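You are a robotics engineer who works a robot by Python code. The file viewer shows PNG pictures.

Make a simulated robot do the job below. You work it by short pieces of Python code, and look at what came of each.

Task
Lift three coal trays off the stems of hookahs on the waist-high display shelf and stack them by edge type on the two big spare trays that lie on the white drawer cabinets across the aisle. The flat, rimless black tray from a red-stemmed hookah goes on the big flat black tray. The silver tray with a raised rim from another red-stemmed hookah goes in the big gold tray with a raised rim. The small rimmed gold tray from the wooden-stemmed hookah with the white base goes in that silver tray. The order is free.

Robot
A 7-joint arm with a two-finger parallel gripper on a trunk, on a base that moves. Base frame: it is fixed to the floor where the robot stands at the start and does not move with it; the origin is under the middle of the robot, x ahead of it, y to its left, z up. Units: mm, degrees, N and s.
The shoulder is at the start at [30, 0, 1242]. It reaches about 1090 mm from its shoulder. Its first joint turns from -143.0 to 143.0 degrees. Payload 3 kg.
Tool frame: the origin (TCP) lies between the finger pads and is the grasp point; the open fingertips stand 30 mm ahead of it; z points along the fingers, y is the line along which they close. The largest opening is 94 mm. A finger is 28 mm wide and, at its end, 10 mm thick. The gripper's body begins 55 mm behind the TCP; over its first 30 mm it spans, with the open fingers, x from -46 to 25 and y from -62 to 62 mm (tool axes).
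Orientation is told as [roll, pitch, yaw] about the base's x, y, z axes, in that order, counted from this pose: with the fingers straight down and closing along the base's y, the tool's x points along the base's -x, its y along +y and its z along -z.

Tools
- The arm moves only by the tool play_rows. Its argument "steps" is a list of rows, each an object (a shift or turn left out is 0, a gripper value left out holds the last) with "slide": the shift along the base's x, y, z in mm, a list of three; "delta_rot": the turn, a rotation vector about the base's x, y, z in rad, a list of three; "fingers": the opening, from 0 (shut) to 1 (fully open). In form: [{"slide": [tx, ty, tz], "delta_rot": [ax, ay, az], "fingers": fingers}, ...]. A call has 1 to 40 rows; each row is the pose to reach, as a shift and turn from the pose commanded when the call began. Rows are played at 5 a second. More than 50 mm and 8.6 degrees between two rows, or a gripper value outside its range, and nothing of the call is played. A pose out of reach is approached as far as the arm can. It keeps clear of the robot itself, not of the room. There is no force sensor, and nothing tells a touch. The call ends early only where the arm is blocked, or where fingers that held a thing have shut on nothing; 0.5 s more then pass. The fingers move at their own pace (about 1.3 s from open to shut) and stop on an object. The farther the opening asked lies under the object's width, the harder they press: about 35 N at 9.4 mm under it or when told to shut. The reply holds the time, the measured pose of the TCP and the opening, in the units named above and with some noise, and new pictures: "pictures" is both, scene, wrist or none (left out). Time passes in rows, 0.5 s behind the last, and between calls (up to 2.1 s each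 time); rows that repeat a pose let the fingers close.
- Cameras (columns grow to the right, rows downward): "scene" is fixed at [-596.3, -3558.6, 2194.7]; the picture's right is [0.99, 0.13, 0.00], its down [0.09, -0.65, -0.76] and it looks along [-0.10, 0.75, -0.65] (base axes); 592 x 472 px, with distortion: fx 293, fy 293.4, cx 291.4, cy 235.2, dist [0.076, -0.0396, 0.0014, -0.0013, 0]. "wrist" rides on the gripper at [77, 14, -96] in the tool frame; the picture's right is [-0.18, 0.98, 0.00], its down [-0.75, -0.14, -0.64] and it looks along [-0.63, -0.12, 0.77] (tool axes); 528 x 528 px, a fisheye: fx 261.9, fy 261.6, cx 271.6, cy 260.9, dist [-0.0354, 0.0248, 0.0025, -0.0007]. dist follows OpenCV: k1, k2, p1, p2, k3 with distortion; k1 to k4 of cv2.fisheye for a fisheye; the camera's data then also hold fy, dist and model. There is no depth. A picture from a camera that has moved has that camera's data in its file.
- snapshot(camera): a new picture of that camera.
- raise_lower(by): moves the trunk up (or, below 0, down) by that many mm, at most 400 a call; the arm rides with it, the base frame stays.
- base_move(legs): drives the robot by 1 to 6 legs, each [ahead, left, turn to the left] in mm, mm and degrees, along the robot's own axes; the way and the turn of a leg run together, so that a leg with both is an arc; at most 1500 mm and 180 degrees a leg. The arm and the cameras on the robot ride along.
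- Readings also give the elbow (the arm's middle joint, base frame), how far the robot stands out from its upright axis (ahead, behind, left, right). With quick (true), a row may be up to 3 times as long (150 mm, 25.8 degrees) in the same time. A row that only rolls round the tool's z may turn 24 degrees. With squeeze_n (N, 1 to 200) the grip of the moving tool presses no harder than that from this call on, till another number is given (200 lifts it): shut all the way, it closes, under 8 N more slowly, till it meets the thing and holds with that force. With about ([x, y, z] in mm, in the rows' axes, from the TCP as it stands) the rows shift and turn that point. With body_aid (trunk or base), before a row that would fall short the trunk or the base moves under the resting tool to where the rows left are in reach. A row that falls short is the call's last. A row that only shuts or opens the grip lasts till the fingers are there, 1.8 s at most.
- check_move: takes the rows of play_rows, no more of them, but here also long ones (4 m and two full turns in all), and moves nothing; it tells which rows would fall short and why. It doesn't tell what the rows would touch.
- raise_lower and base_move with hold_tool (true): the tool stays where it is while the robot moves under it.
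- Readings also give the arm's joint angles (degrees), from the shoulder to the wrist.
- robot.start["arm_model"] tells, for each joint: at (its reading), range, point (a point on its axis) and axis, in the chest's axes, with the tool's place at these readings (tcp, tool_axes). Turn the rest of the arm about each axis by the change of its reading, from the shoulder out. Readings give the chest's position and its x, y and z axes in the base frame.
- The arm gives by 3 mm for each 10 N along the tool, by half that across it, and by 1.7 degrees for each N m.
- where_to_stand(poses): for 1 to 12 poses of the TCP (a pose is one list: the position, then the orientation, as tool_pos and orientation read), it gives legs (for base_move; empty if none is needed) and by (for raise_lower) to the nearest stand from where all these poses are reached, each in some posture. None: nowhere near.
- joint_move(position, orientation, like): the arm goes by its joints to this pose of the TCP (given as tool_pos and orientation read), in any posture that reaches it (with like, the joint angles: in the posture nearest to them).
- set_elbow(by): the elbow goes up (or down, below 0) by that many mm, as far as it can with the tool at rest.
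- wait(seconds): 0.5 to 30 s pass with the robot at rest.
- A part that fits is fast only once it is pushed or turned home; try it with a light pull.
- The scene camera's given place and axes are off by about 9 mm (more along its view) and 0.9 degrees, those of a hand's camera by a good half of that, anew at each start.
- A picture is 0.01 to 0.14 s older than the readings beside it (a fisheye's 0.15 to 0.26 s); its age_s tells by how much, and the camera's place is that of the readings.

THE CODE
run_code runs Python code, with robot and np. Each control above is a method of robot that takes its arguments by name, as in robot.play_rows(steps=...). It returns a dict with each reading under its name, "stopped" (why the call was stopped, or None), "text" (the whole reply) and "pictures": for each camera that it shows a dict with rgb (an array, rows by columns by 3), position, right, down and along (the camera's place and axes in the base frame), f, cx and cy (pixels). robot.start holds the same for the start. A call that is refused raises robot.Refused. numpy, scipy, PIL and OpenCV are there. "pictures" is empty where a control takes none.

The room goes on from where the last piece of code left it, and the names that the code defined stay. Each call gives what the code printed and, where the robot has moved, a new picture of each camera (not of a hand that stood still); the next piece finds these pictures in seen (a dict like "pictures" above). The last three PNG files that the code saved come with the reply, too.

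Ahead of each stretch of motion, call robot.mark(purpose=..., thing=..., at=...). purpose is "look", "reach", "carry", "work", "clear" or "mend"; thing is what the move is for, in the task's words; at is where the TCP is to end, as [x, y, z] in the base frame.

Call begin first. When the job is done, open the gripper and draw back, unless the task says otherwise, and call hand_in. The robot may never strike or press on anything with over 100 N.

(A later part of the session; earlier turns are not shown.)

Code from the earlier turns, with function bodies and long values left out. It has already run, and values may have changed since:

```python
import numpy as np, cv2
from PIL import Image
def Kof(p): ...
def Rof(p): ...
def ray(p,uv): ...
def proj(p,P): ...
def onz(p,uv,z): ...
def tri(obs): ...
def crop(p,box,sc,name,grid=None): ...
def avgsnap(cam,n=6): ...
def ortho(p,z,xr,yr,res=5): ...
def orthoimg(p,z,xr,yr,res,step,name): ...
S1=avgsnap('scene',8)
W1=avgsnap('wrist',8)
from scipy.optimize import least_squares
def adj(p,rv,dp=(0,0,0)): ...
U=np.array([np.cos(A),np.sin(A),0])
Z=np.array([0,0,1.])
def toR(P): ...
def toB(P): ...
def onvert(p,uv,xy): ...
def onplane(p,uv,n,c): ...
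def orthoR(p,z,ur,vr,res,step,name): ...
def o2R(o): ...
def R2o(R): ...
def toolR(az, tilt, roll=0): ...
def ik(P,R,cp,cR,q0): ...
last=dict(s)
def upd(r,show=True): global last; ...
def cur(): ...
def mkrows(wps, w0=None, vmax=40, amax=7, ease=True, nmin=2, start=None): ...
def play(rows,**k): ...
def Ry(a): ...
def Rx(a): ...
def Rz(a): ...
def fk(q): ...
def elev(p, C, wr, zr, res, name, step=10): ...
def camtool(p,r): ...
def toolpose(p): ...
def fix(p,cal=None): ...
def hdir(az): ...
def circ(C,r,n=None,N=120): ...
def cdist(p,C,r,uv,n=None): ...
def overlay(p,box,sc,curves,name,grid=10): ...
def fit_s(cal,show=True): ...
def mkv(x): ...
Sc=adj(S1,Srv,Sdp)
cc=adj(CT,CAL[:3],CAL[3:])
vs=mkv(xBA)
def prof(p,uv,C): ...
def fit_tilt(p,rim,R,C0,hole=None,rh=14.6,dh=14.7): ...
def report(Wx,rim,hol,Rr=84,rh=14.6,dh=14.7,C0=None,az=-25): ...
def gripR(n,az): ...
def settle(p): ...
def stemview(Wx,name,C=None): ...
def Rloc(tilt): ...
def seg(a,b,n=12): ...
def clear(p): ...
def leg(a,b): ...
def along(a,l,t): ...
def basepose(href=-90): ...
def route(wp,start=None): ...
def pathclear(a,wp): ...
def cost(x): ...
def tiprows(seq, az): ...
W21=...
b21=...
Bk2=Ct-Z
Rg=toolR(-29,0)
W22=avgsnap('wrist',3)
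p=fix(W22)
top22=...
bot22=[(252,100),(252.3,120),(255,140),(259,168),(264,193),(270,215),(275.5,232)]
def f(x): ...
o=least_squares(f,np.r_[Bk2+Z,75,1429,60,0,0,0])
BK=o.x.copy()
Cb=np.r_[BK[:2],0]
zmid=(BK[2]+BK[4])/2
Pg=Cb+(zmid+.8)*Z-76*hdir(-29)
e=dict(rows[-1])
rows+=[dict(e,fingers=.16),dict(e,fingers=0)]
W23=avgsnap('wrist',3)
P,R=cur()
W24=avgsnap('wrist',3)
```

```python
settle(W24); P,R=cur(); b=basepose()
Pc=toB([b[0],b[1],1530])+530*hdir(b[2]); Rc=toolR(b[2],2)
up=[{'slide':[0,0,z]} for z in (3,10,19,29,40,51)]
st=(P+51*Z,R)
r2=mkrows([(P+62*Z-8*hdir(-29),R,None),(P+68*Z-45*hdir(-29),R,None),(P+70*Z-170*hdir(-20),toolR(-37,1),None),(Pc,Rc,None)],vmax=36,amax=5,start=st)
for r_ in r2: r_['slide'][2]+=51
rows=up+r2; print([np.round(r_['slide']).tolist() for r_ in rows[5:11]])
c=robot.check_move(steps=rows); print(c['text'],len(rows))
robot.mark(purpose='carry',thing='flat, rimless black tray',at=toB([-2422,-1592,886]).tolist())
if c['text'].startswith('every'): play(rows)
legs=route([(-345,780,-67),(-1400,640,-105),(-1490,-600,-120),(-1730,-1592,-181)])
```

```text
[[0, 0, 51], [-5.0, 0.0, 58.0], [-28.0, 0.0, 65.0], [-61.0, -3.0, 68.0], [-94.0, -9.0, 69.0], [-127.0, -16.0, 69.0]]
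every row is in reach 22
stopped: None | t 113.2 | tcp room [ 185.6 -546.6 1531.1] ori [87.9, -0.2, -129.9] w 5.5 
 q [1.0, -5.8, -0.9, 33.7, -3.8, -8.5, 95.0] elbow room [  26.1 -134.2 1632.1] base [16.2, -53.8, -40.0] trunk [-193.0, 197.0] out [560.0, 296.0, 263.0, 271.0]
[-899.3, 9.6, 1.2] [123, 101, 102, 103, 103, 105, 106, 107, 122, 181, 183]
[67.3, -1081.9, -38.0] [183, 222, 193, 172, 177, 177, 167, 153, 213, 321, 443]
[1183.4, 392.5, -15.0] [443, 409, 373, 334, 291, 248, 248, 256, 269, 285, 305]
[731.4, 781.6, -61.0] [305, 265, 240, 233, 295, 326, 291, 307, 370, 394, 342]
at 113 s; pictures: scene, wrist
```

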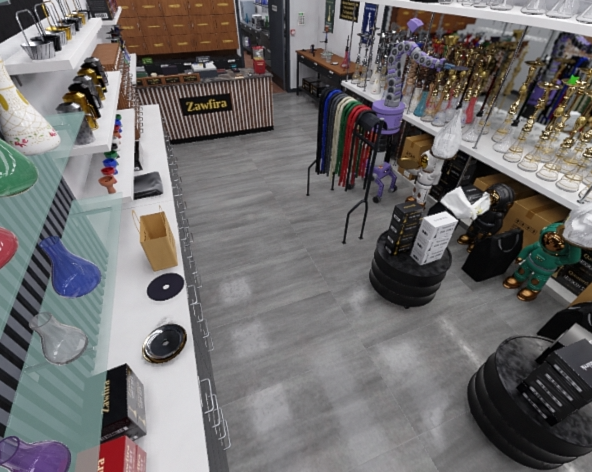

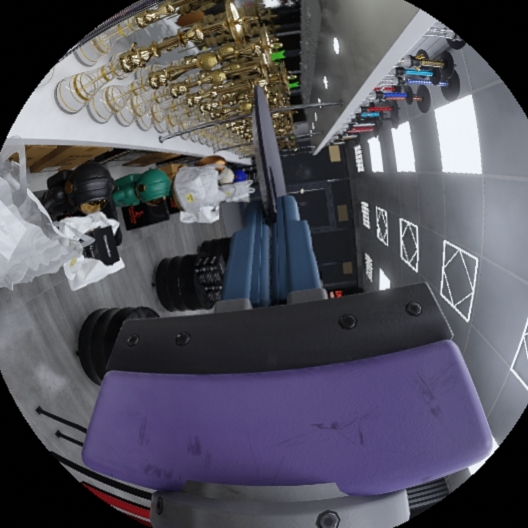

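```python
upd(robot.base_move(legs=legs)); print(basepose(-180))
avgsnap('wrist',1); W25=avgsnap('wrist',3); S7=avgsnap('scene',4)
if last['stopped'] is None:
    upd(robot.raise_lower(by=-189))
    avgsnap('wrist',1); W26=avgsnap('wrist',3)
    im=Image.new('RGB',(1600,1300)); im.paste(crop(W25,(0,100,160,360),5,None,10),(0,0)); im.paste(crop(W26,(0,80,160,340),5,None,10),(800,0)); im.save('a.png')
im=Image.new('RGB',(1600,1000)); im.paste(crop(S1,(430,40,530,165),8,None),(0,0)); im.paste(crop(S7,(430,40,530,165),8,None),(800,0)); im.save('b.png')
```

```text
stopped: None | t 134.3 | tcp room [-2314.9 -1554.6  1530.5] ori [88.1, -0.2, 115.7] w 5.5 
 q [0.8, -5.8, -1.5, 33.8, -2.9, -8.7, 95.2] elbow room [-1873.1 -1579.7  1634.5] base [-830.8, -2233.4, -153.7] trunk [-194.0, 196.0] out [560.0, 289.0, 272.0, 266.0]
[-1787.6 -1575.7  -181.9]
stopped: None | t 137.2 | tcp room [-2314.3 -1554.9  1341.8] ori [88.1, -0.3, 115.8] w 5.4 
 q [0.5, -5.8, -1.5, 33.8, -2.6, -8.6, 94.9] elbow room [-1872.6 -1579.6  1443.5] base [-830.7, -2233.4, -153.7] trunk [-5.0, 385.0] out [560.0, 289.0, 272.0, 266.0]
at 137 s; pictures: scene, wrist, a.png, b.png
```

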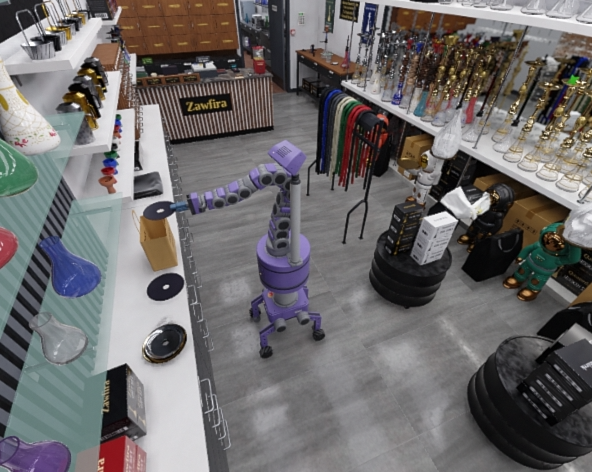

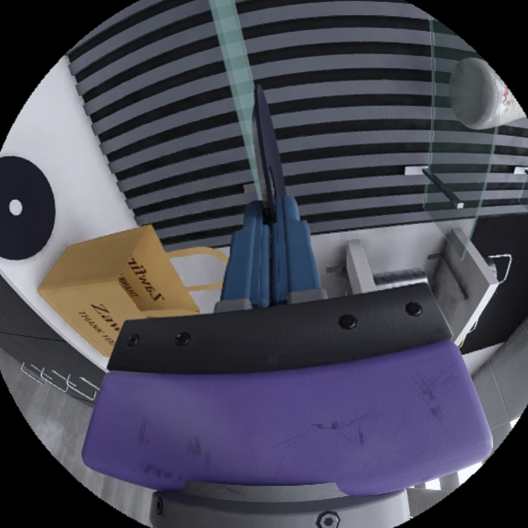

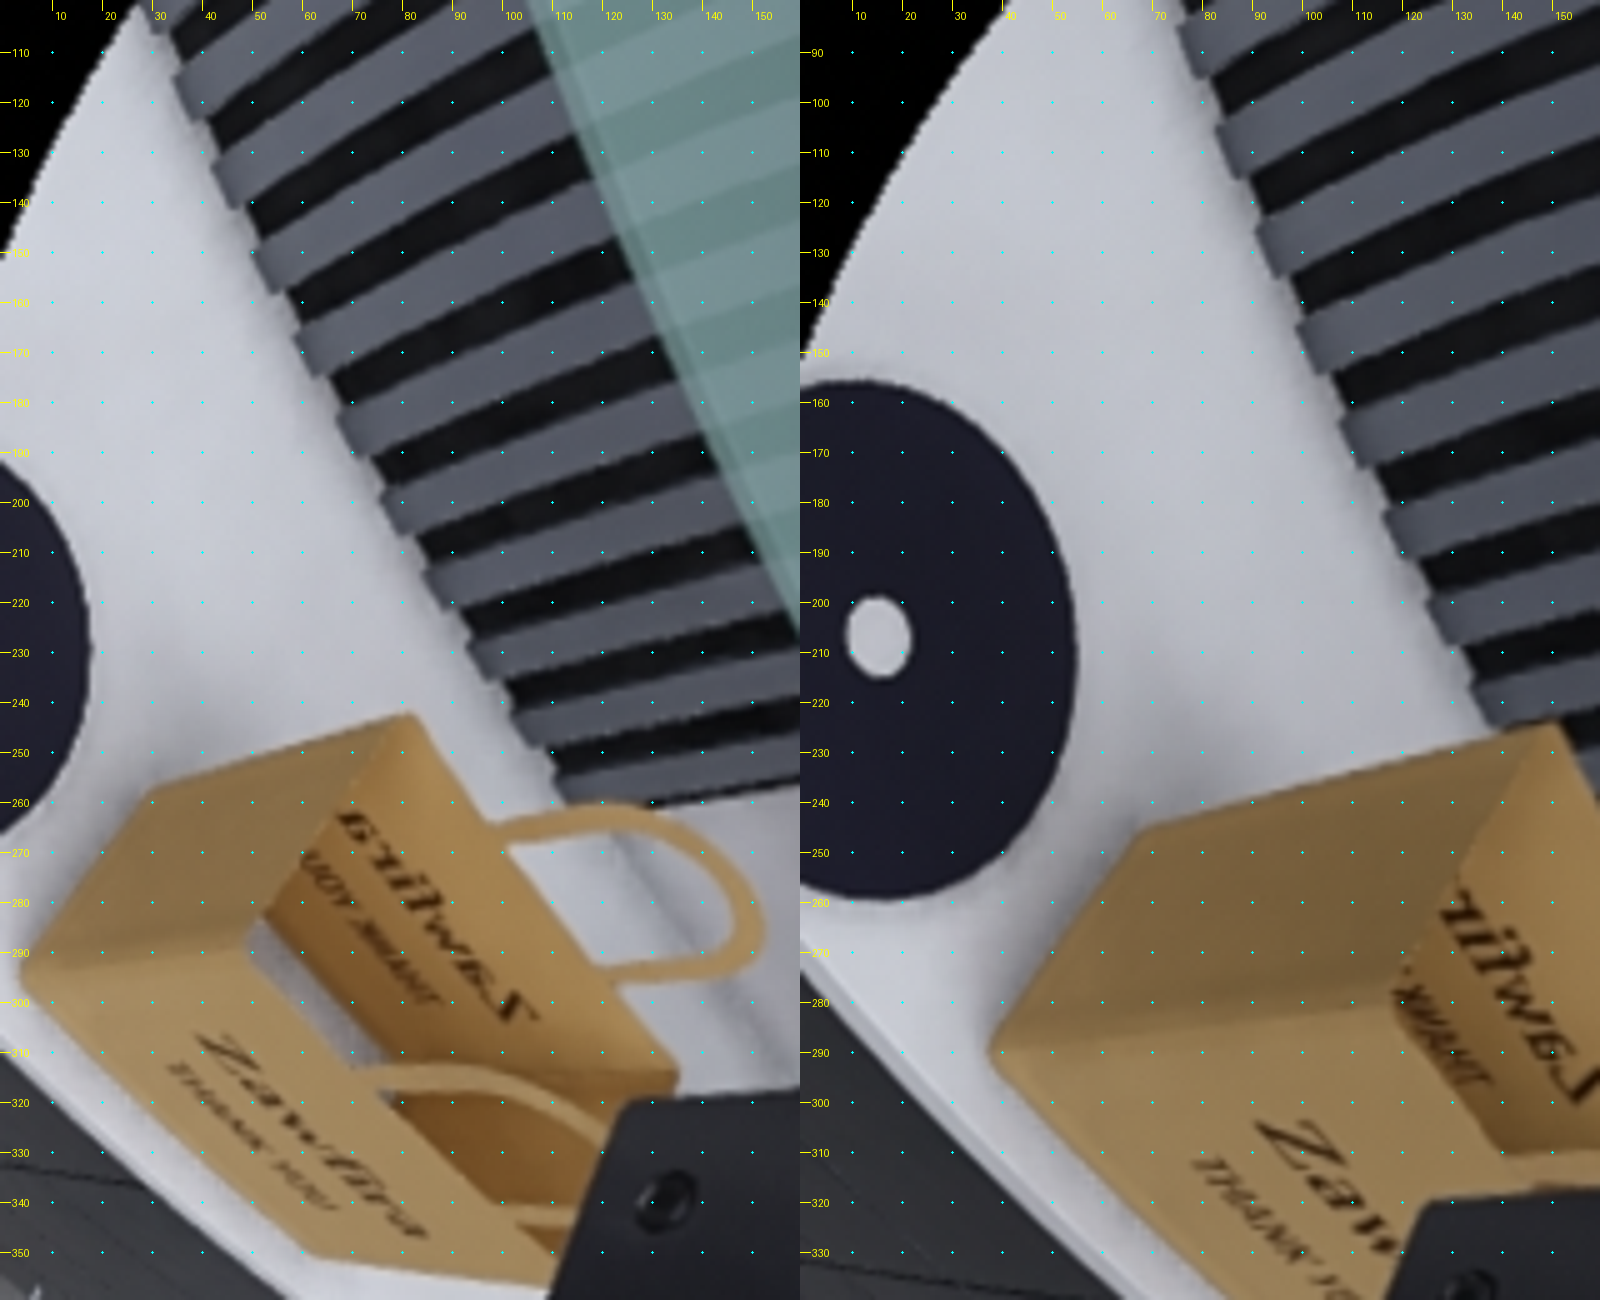

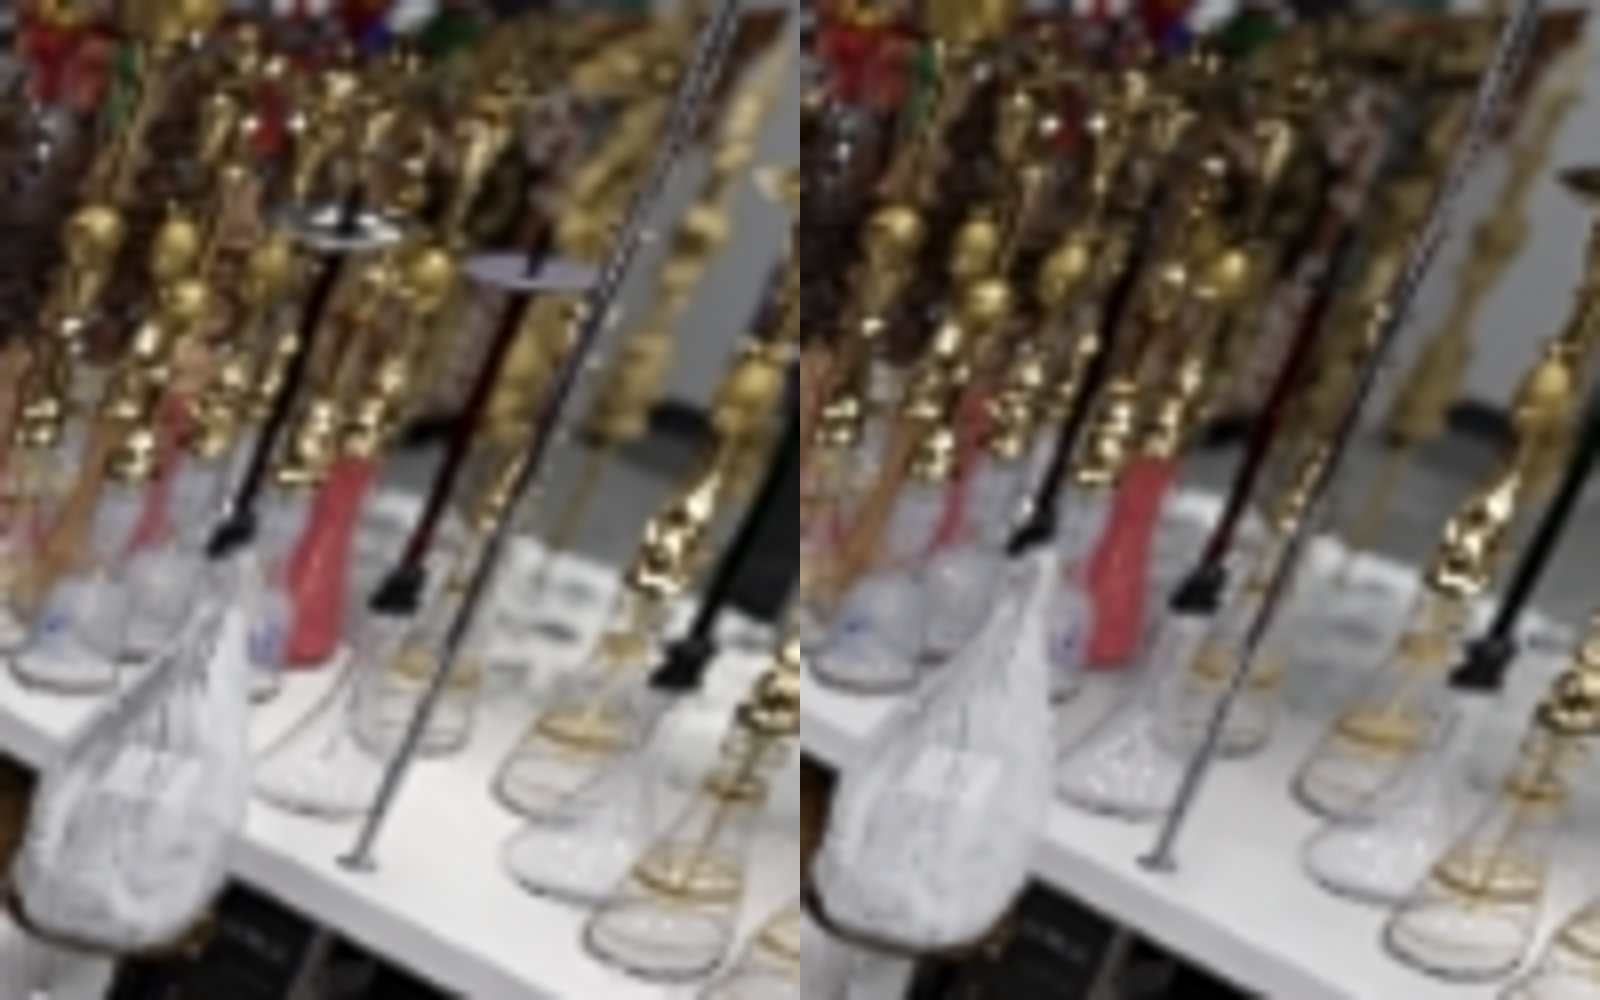

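```python
p=fix(W26); B0=onz(p,[(15.2,207)],861)[0]; print(toR(B0), 'bag',toR(tri([(fix(W25),(4,294.5)),(p,(37.5,290))])[0]),toR(tri([(fix(W25),(82,242)),(p,(151,224))])[0]))
settle(W26); v=toR(B0)[1]; u=toR(B0)[0]
cp=np.array(last['chest position']); cR=np.array(last['chest axes']).T
for du,z,t in [(100,1200,4),(75,1050,6),(76,940,8),(76,886,8),(72,905,33),(105,905,35),(140,935,35),(140,1050,25)]:
    q,e,_=ik(toB([u+du,v,z]),toolR(-180,t),cp,cR,np.array([0,15,0,30,0,-20,90.])); print(du,z,t,q,round(e,1))
```

```text
[-2500.8 -1590.4   861. ] bag [-2428.5 -1442.    861.4] [-2553.  -1447.1  1108.9]
100 1200 4 [ -5.2   1.8  -0.1  34.7   4.1 -16.8  87.9] 0.0
75 1050 6 [ -5.    8.8  -0.   35.9   3.1 -24.7  89.5] 0.0
76 940 8 [ -5.1  14.3   0.   35.8   3.  -29.4  90.3] 0.0
76 886 8 [ -5.2  17.4   0.   35.1   3.1 -31.6  90.7] 0.0
72 905 33 [ -4.6  12.5  -0.1  32.5   3.1 -14.9  89.5] 0.0
105 905 35 [ -4.8  11.3  -0.1  34.2   3.2 -15.3  89.6] 0.0
140 935 35 [ -5.1   8.6  -0.   36.3   3.5 -15.3  89.4] 0.0
140 1050 25 [ -5.3   3.7  -0.   36.7   4.4 -14.4  88.3] 0.0
at 137 s; pictures: none, as the robot has not moved
```

```python
wps=[(toB([u+125,v-3,1210]),toolR(-180,4),None),(toB([u+85,v-5,1060]),toolR(-180,7),None),(toB([u+82,v,950]),toolR(-180,8),None)]
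rows=mkrows(wps,vmax=38)
c=robot.check_move(steps=mkrows(wps+[(toB([u+76,v,886]),toolR(-180,8),None),(toB([u+72,v,905]),toolR(-180,33),None),(toB([u+105,v,905]),toolR(-180,35),None),(toB([u+130,v,935]),toolR(-180,35),None)],vmax=38)); print(c['text'])
if c['text'].startswith('every'):
    robot.mark(purpose='carry',thing='flat, rimless black tray',at=toB([u+76,v,886]).tolist())
    play(rows); avgsnap('wrist',1); W27=avgsnap('wrist',3); S8=avgsnap('scene',3)
    crop(W27,(100,50,320,320),5,'a.png',10); crop(S8,(125,240,245,320),10,'b.png',10)
```

```text
every row is in reach
stopped: None | t 140.3 | tcp room [-2419.  -1591.6   947.8] ori [81.9, 0.2, 118.4] w 5.4 
 q [-5.3, 13.5, -3.6, 36.5, 6.9, -29.3, 96.6] elbow room [-2155.1 -1610.8  1207.6] base [-830.8, -2233.5, -153.7] trunk [-5.0, 385.0] out [665.0, 288.0, 272.0, 266.0]
at 140 s; pictures: scene, wrist, a.png, b.png
```

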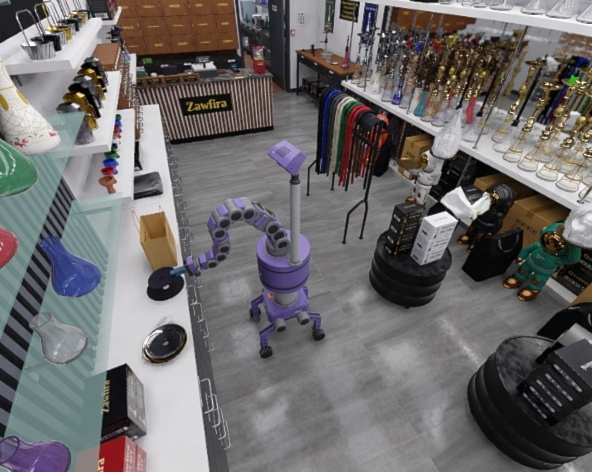

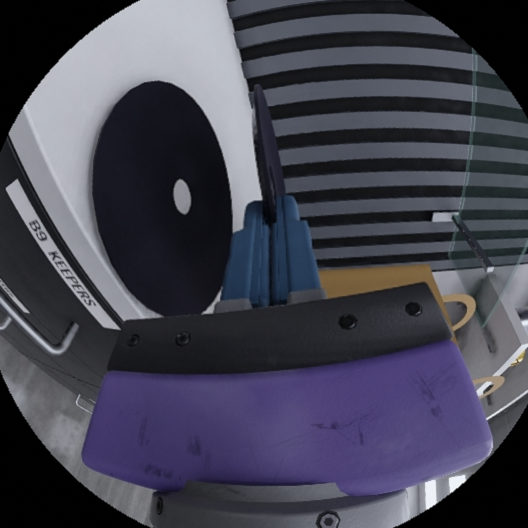

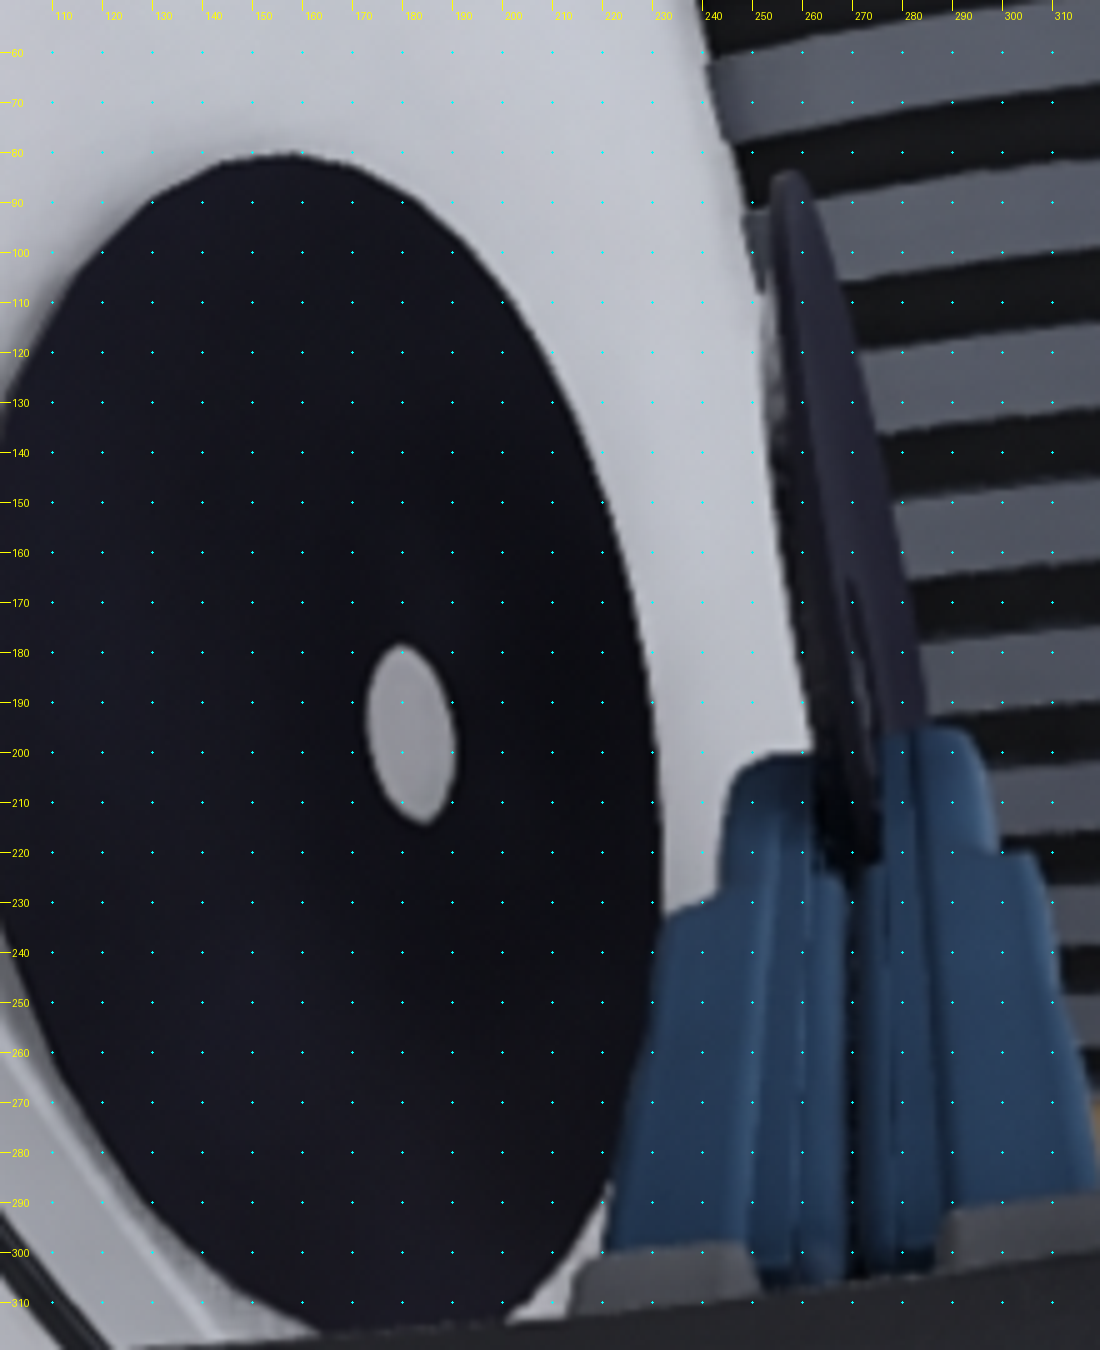

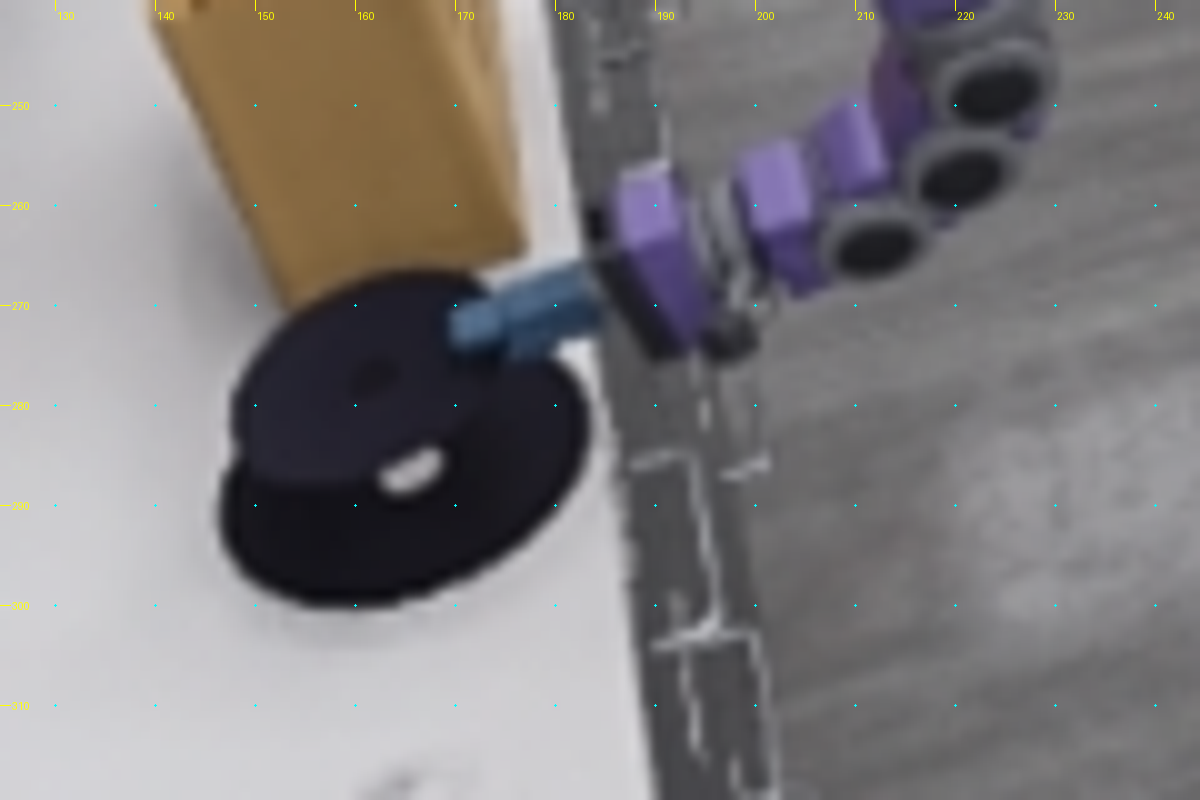

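```python
from scipy.ndimage import map_coordinates, gaussian_filter1d
def edgepts(p,C,r,n=None,span=7,N=48,ok=None,thr=8):
    g=p['rgb'].astype(float).mean(2); q=proj(p,circ(C,r,n,N)); c=q[:-1].mean(0); out=[]
    for i in range(N):
        t=q[(i+1)%N]-q[(i-1)%N]; nn=np.array([t[1],-t[0]]); nn/=np.linalg.norm(nn)
        if nn@(q[i]-c)<0: nn=-nn
        s_=np.arange(-span,span,.2); P_=q[i]+s_[:,None]*nn
        if P_.min()<0 or (ok and not ok(q[i])): continue
        d=gaussian_filter1d(map_coordinates(g,P_[:,::-1].T,order=1),3,order=1)*5; j=d.argmax()
        if d[j]>thr: out.append(P_[j])
    return np.array(out)
p=fix(W27); p26=fix(W26)
k27=[(157,80),(130,89),(110,112),(181,89),(203,112),(220,149),(230,190),(232,222),(218,292),(201,313),(160,314),(131,294),(110,262)]
def f(x): return np.r_[cdist(p,x[:3],x[3],k27),cdist(p26,x[:3],x[3],[(10,155.5),(37,168),(55,210),(43,247),(16,259.5)])]
o=least_squares(f,np.r_[B0+6*Z,100])
e27=edgepts(p,o.x[:3],o.x[3],span=4,ok=lambda q:q[1]<305 and not(q[0]>215 and q[1]>225)); e26=edgepts(p26,o.x[:3],o.x[3],span=4)
def f(x): return np.r_[cdist(p,x[:3],x[3],e27),cdist(p26,x[:3],x[3],e26)*.5]
o=least_squares(f,o.x,loss='soft_l1'); print(toR(o.x[:3]),o.x[3],np.abs(o.fun).mean()); BB=o.x.copy()
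Ct,n,res=fit_tilt(p,e27,100,BB[:3]); print(toR(Ct),np.degrees(toR(n)),np.abs(res).mean())
print('hole',toR(tri([(p,(181.7,196.3)),(p26,(15.2,207))])[0]))
print('handle',toR(onplane(p,[(76,326),(8,321)],U,-2405)),toR(onplane(p,[(55,352),(20,320)],U,-2372)),'edge',toR(onz(p,[(100,257),(142,315),(40,150)],859)))
# tray in hand
t27=[(257.5,83.5),(264,96),(270,114),(275,136),(280,160),(284.5,188),(257,100),(259.5,125),(264,150),(269,178)]
def f(x):
    n=np.array([x[3],1,x[4]]); n/=np.linalg.norm(n); return np.r_[cdist(cc,x[:3],75,t27,n),cdist(cc,x[:3]-7*n,60.7,[(252,120),(253,145),(256.5,170),(261.5,198)],n),(x[0]-0)/1.5,(x[2]-76)/1.5]
o=least_squares(f,[0,5,76,0,-.02],x_scale=[1,1,1,.01,.01]); print(o.x[:3],np.degrees(o.x[3:]),o.fun)
```

```text
[-2501.  -1590.5   862.8] 101.51217350229103 0.25897645818498294
[-2498.7 -1591.5   864.1] [ 0.2 -0.  57.3] 0.2333992353405985
hole [-2504.  -1589.8   855.4]
handle [[-2405.  -1522.2   728.4]
 [-2405.  -1479.1   398.3]] [[-2372.  -1513.9   703.4]
 [-2372.  -1565.8   697.6]] edge [[-2398.7 -1610.    859. ]
 [-2399.2 -1561.    859. ]
 [-2397.2 -1674.8   859. ]]
[-0.4  5.5 76.4] [ 0.5 -0.9] [ 0.2 -0.3  0.4  0.1 -0.  -0.7  0.5  1.   0.3  0.1 -1.5 -0.4 -0.3 -0.3 -0.2  0.2]
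at 140 s; pictures: none, as the robot has not moved
```

```python
settle(W27)
Bc=toB([-2499.3,-1591.2,864.1]); Rp=toolR(-180,7); off=Rp@np.array([0,-1.5,76.4])
Pp=np.r_[Bc[:2]-off[:2],885]+1.5*hdir(-180)
robot.mark(purpose='carry',thing='flat, rimless black tray',at=Pp.tolist())
play(mkrows([(Pp,Rp,None)],vmax=14)); print(toR(Pp))
avgsnap('wrist',1); W28=avgsnap('wrist',3); p=fix(W28); P,R=toolpose(W28); print(toR(P))
e=edgepts(p,Bc,100,span=6,ok=lambda q:q[1]<300 and q[0]<245 and not(q[0]>215 and q[1]>200)); Ct,n,res=fit_tilt(p,e,100,Bc); print(len(e),toR(Ct),np.degrees(toR(n)),np.abs(res).mean())
o=least_squares(lambda x:cdist(p,x,100,e),Bc); print(toR(o.x))
overlay(p,(160,30,340,330),5,[circ(Bc,100)],'a.png')
```

```text
stopped: None | t 142.2 | tcp room [-2425.4 -1589.3   886.7] ori [82.9, -0.1, 117.8] w 5.5 
 q [-5.3, 17.5, -3.1, 35.3, 8.1, -32.0, 95.6] elbow room [-2184.5 -1614.9  1144.6] base [-830.8, -2233.5, -153.7] trunk [-5.0, 385.0] out [673.0, 288.0, 272.0, 266.0]
[-2425.2 -1591.2   885. ]
[-2423.7 -1590.4   886.7]
14 [-2507.9 -1593.2   860. ] [ 1.5  1.4 57.3] 0.45430137704091866
[-2493.  -1591.3   866.2]
at 142 s; pictures: scene, wrist, a.png
```

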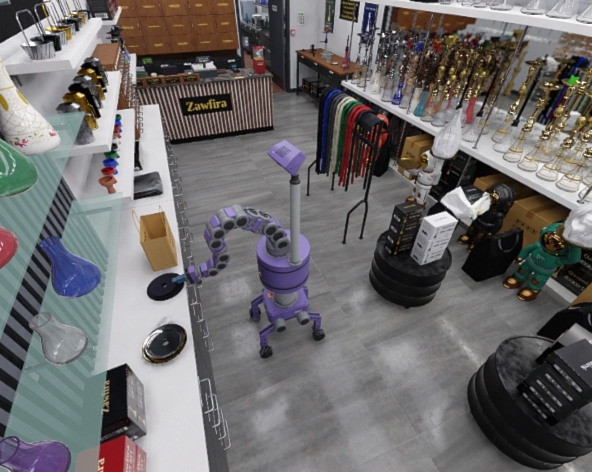

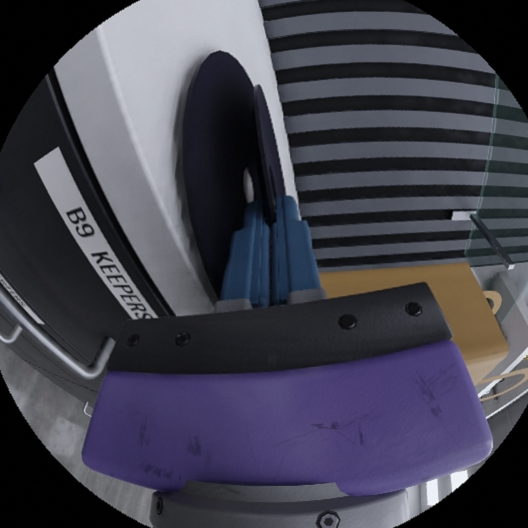

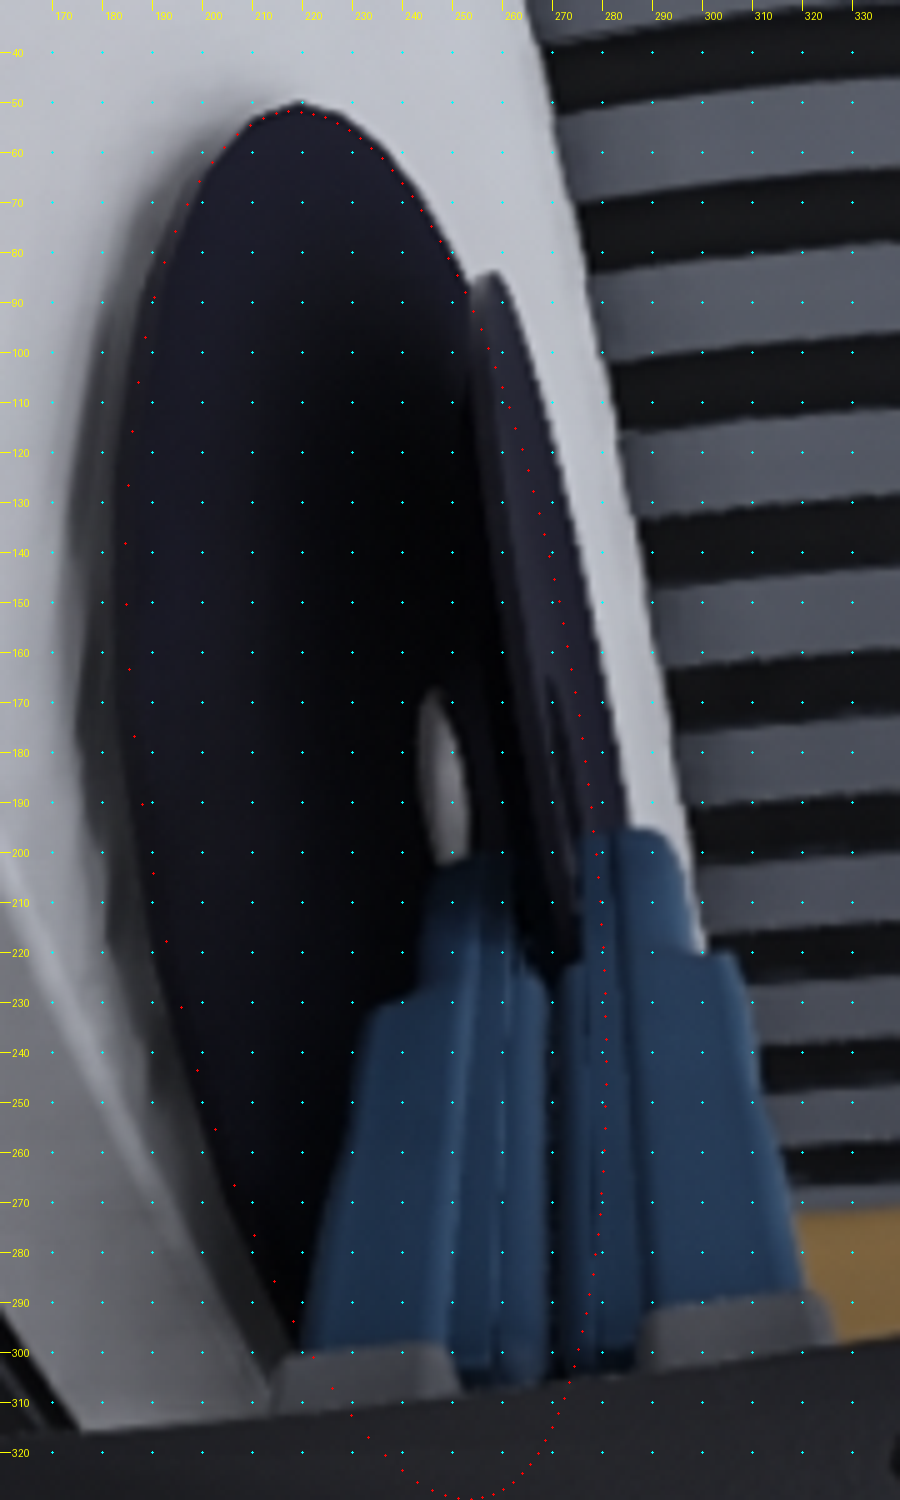

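```python
settle(W28)
robot.mark(purpose='clear',thing='flat, rimless black tray',at=toB([-2372,-1591,935]).tolist())
seq=[(1,-3,7.5,5.5),(1,-3,9,12),(1,-3,12,18),(.5,-2.7,16,24),(0,-2.4,21,30),(-1.5,-2.2,26,34),(-4,-2,31,36),(-8,-2,34,36),(-13,-2,35,36),(-18,-2,35,36),(-23,-2,35,36),(-28,-2,35,36),(-34,-1,35,36),(-42,5,35,36),(-50,18,35,36),(-54,30,35,36)]
rows=tiprows(seq,-180); rows[0].pop('fingers'); c=robot.check_move(steps=rows); print(c['text'])
if c['text'].startswith('every'):
    play(rows); avgsnap('wrist',2); W29=avgsnap('wrist',3); S9=avgsnap('scene',3)
    q=fix(W29); q['rgb']=(255*(q['rgb']/255.)**.55).astype(np.uint8)
    overlay(q,(170,30,370,310),5,[circ(Bc,100),circ(Bc+7*Z,75)],'a.png'); crop((255*(S9['rgb']/255.)**.55).astype(np.uint8),(125,240,225,380),8,'b.png',10)
```

```text
every row is in reach
stopped: None | t 145.9 | tcp room [-2387.  -1591.9   940.7] ori [55.1, -0.2, 117.9] w 37.1 
 q [-4.7, 9.0, -3.6, 34.9, 2.3, -13.8, 97.1] elbow room [-2113.  -1609.2  1290.2] base [-830.7, -2233.4, -153.7] trunk [-5.0, 385.0] out [643.0, 288.0, 272.0, 266.0]
at 146 s; pictures: scene, wrist, a.png, b.png
```

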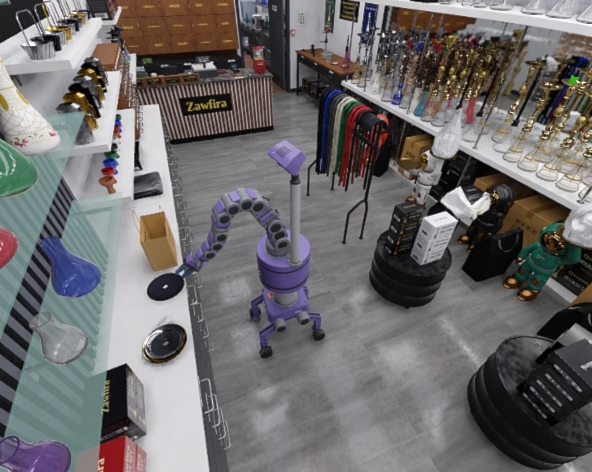

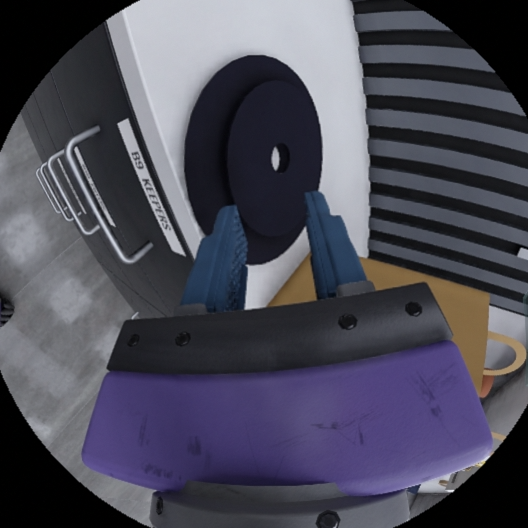

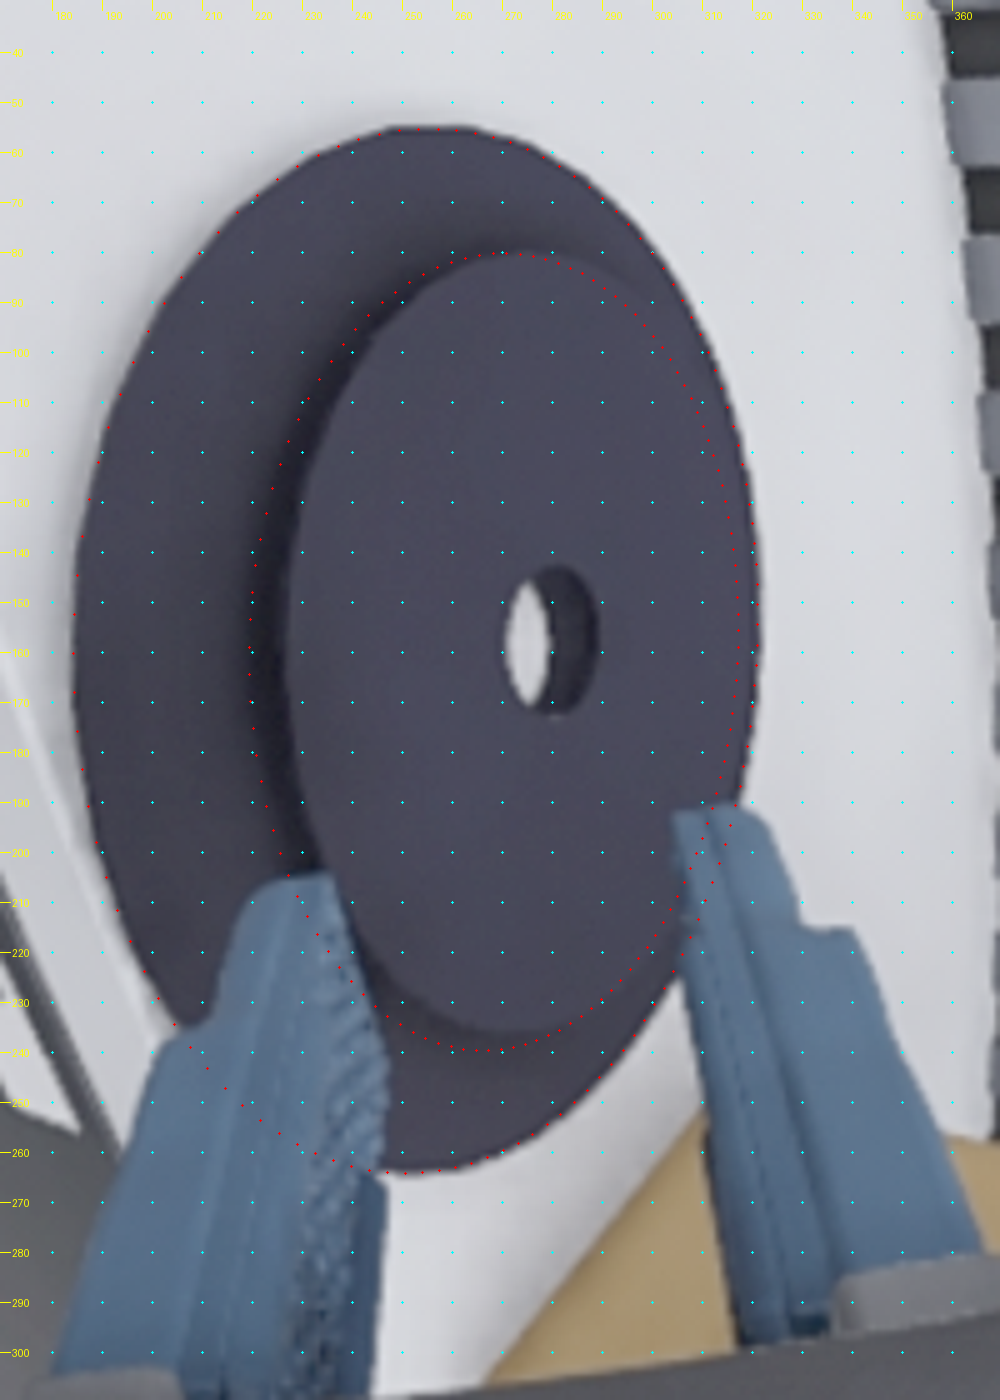

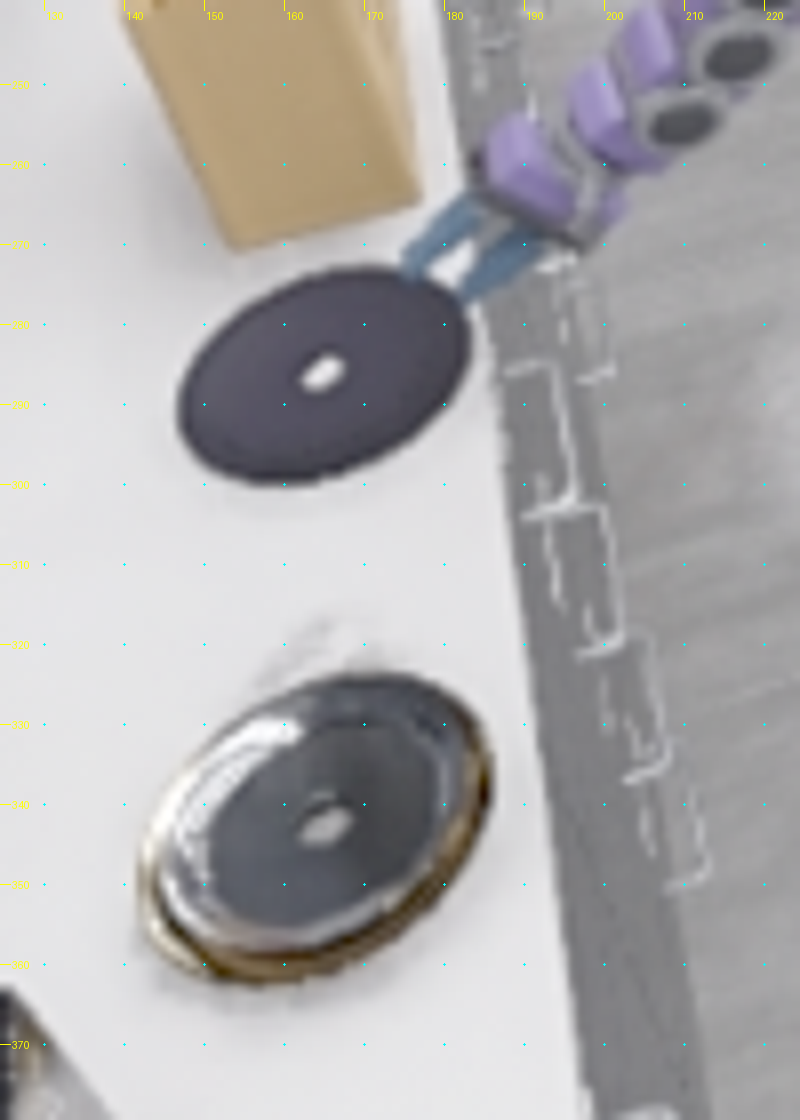

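```python
w1=vs['1']
crop(W1,(450,220,528,300),14,'a.png',10)
for nme,a_,b_ in [('vase top',(418.5,87),(410,179)),('tray',(427.3,52),(485,255)),('left hookah hub',(408.7,83),(449,152)),('left top',(415.5,56),(518,196))]:
    X,res=tri([(Sc,a_),(w1,b_)]); print(nme,toR(X),res)
print(toR(onz(w1,[(377,151),(408,129)],809)))
gr=[(492,235.3),(501,239),(505,248),(502,258),(496,267),(480,238.5),(471,246)]
for z in (1420,1440,1460):
    o=least_squares(lambda x:cdist(w1,[x[0],x[1],z],x[2],gr),[453,668,45]); print(z,toR([o.x[0],o.x[1],z]),o.x[2],o.fun)
```

```text
vase top [ 732.8  376.4 1074.2] [0.23057535010752747, 0.8604939475179387]
tray [ 718.3  373.7 1444.4] [0.8722306328331086, 4.481521144130995]
left hookah hub [ 707.3  528.8 1089. ] [0.5125062657342224, 2.0433775234844975]
left top [ 687.   511.9 1389. ] [0.1330067548404636, 0.7130934809238215]
[[724.6 374.7 809. ]
 [714.7 530.4 809. ]]
1420 [ 755.3  373.4 1420. ] 66.74400577332855 [-0.1 -0.6  0.8  0.2 -0.5  0.6 -0.3]
1440 [ 724.6  362.8 1440. ] 62.27040592186771 [-0.1 -0.6  0.8  0.2 -0.5  0.6 -0.3]
1460 [ 693.9  352.2 1460. ] 57.796804335648204 [-0.1 -0.6  0.8  0.2 -0.5  0.6 -0.3]
at 146 s; pictures: a.png
```

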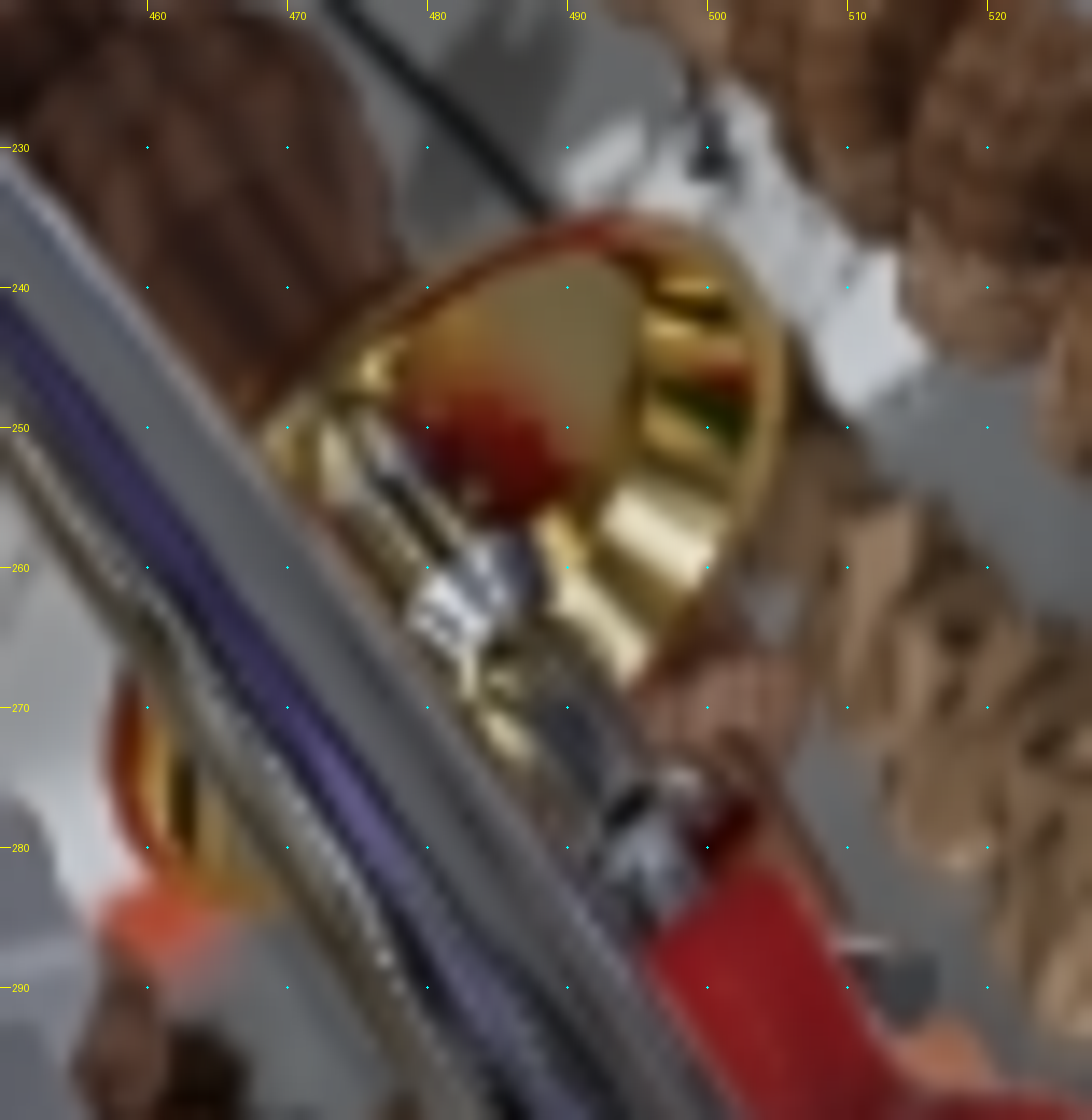

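```python
b=basepose(-180); settle(W29); P,R=cur()
Pc=toB([b[0],b[1],1340])+520*hdir(b[2]); Rc=toolR(b[2],8)
rows=mkrows([(P-15*hdir(-180)+140*Z,toolR(b[2],28),40),(Pc,Rc,44)],vmax=40); c=robot.check_move(steps=rows); print(c['text'])
legs=route([(-1400,-700,-250),(-1280,620,-298),(-385,860,-425)],b)
print(toR(tri([(Sc,(435,47)),(w1,(512,300))])[0]),tri([(Sc,(435,47)),(w1,(512,300))])[1])
if c['text'].startswith('every') and pathclear(b,[(-1400,-700,-250),(-1280,620,-298),(-385,860,-425)]).min()>150:
    robot.mark(purpose='clear',thing='flat, rimless black tray',at=Pc.tolist())
    play(rows)
    robot.mark(purpose='reach',thing='small rimmed gold tray',at=toB([661,385,1435]).tolist())
    upd(robot.raise_lower(by=190))
    upd(robot.base_move(legs=legs)); print(basepose())
```

```text
every row is in reach
[212.8, -993.9, -68.1] [281, 247, 229, 229, 245, 278, 326, 390, 329, 265, 200]
[1364.7, -28.5, -48.0] [200, 253, 299, 337, 365, 350, 332, 322, 318, 322, 334]
[1100.2, 326.1, -127.0] [334, 410, 478, 534, 575, 595, 556, 508, 394, 263, 192]
[ 864.9  422.1 1480.6] [0.012162957719318768, 0.04533672469555038]
stopped: None | t 148.8 | tcp room [-2309.6 -1560.   1340.3] ori [82.0, 0.1, 116.4] w 43.3 
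 q [-0.1, -6.0, -0.3, 32.5, -1.7, -4.7, 92.3] elbow room [-1860.5 -1576.9  1450.6] base [-830.7, -2233.5, -153.7] trunk [-5.0, 385.0] out [559.0, 289.0, 272.0, 266.0]
stopped: None | t 151.8 | tcp room [-2308.6 -1559.6  1530.2] ori [82.0, 0.0, 116.4] w 43.3 
 q [0.0, -6.0, -0.6, 32.5, -2.6, -4.7, 93.6] elbow room [-1864.4 -1577.4  1636.3] base [-830.7, -2233.5, -153.7] trunk [-195.0, 195.0] out [559.0, 289.0, 272.0, 266.0]
stopped: None | t 168.9 | tcp room [-143.6  341.4 1529.7] ori [82.2, 0.1, -127.3] w 43.3 
 q [0.1, -6.0, -0.5, 32.5, -2.7, -4.7, 93.5] elbow room [-329.4  748.3 1641.2] base [-706.0, 550.6, -37.5] trunk [-194.0, 196.0] out [558.0, 295.0, 266.0, 250.0]
[-362.   818.9  -65.7]
at 169 s; pictures: scene, wrist
```

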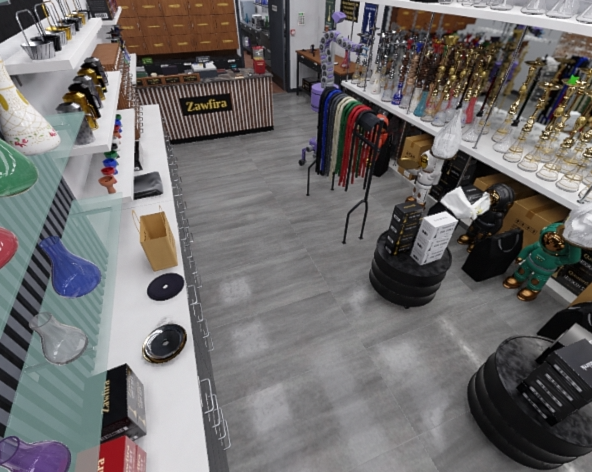

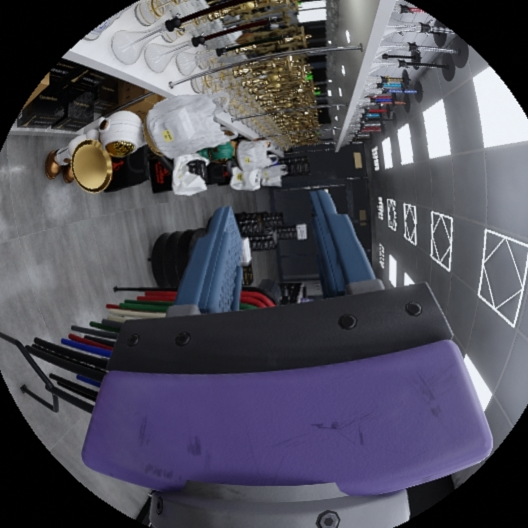

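```python
legs=route([(-142,275,-67)]); upd(robot.base_move(legs=legs)); b=basepose(); print(b,clear(b))
Gs=toB([725,370,1440]); az=-12
Pv=np.r_[Gs[:2],1490]-200*hdir(az); Rv=toolR(az,12)
bb=toB([b[0],b[1],0])
wps=[(bb+540*hdir(-42)+1522*Z,toolR(-48,9),44),(bb+590*hdir(-14)+1510*Z,toolR(-28,10),44),(Pv,Rv,44)]
rows=mkrows(wps,vmax=44,amax=6)
c=robot.check_move(steps=mkrows(wps+[(Gs-8*Z-110*hdir(az),toolR(az,0),36),(Gs-8*Z-65*hdir(az),toolR(az,0),30),(Gs+100*Z-65*hdir(az),toolR(az,0),30)],vmax=44,amax=6)); print(c['text'])
if c['text'].startswith('every') and last['stopped'] is None:
    play(rows); avgsnap('wrist',1); W30=avgsnap('wrist',3)
    overlay(fix(W30),(140,40,360,260),6,[circ(Gs,63)],'a.png')
```

```text
[586.5, -16.6, -1.3] [180, 178, 180, 149, 119, 112, 110, 107, 106, 104, 102]
stopped: None | t 172.3 | tcp room [  75.7 -206.4 1531.5] ori [82.1, 0.0, -128.1] w 43.3 
 q [0.1, -6.1, -0.5, 32.5, -2.7, -4.7, 93.5] elbow room [-102.5  202.4 1640.5] base [-249.3, 178.7, -38.3] trunk [-194.0, 196.0] out [558.0, 282.0, 266.0, 252.0]
[-135.3  275.3  -66.5] 108.63782795566277
would fall short: row 22, 23, 24, 25, 26, 27 (row 22: the arm would meet the robot's body; short by 9.0 mm and 1.0 degrees; another posture of the arm reaches the last pose; with body_aid the robot looks for a place from which the rows are in reach)
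at 172 s; pictures: scene, wrist
```

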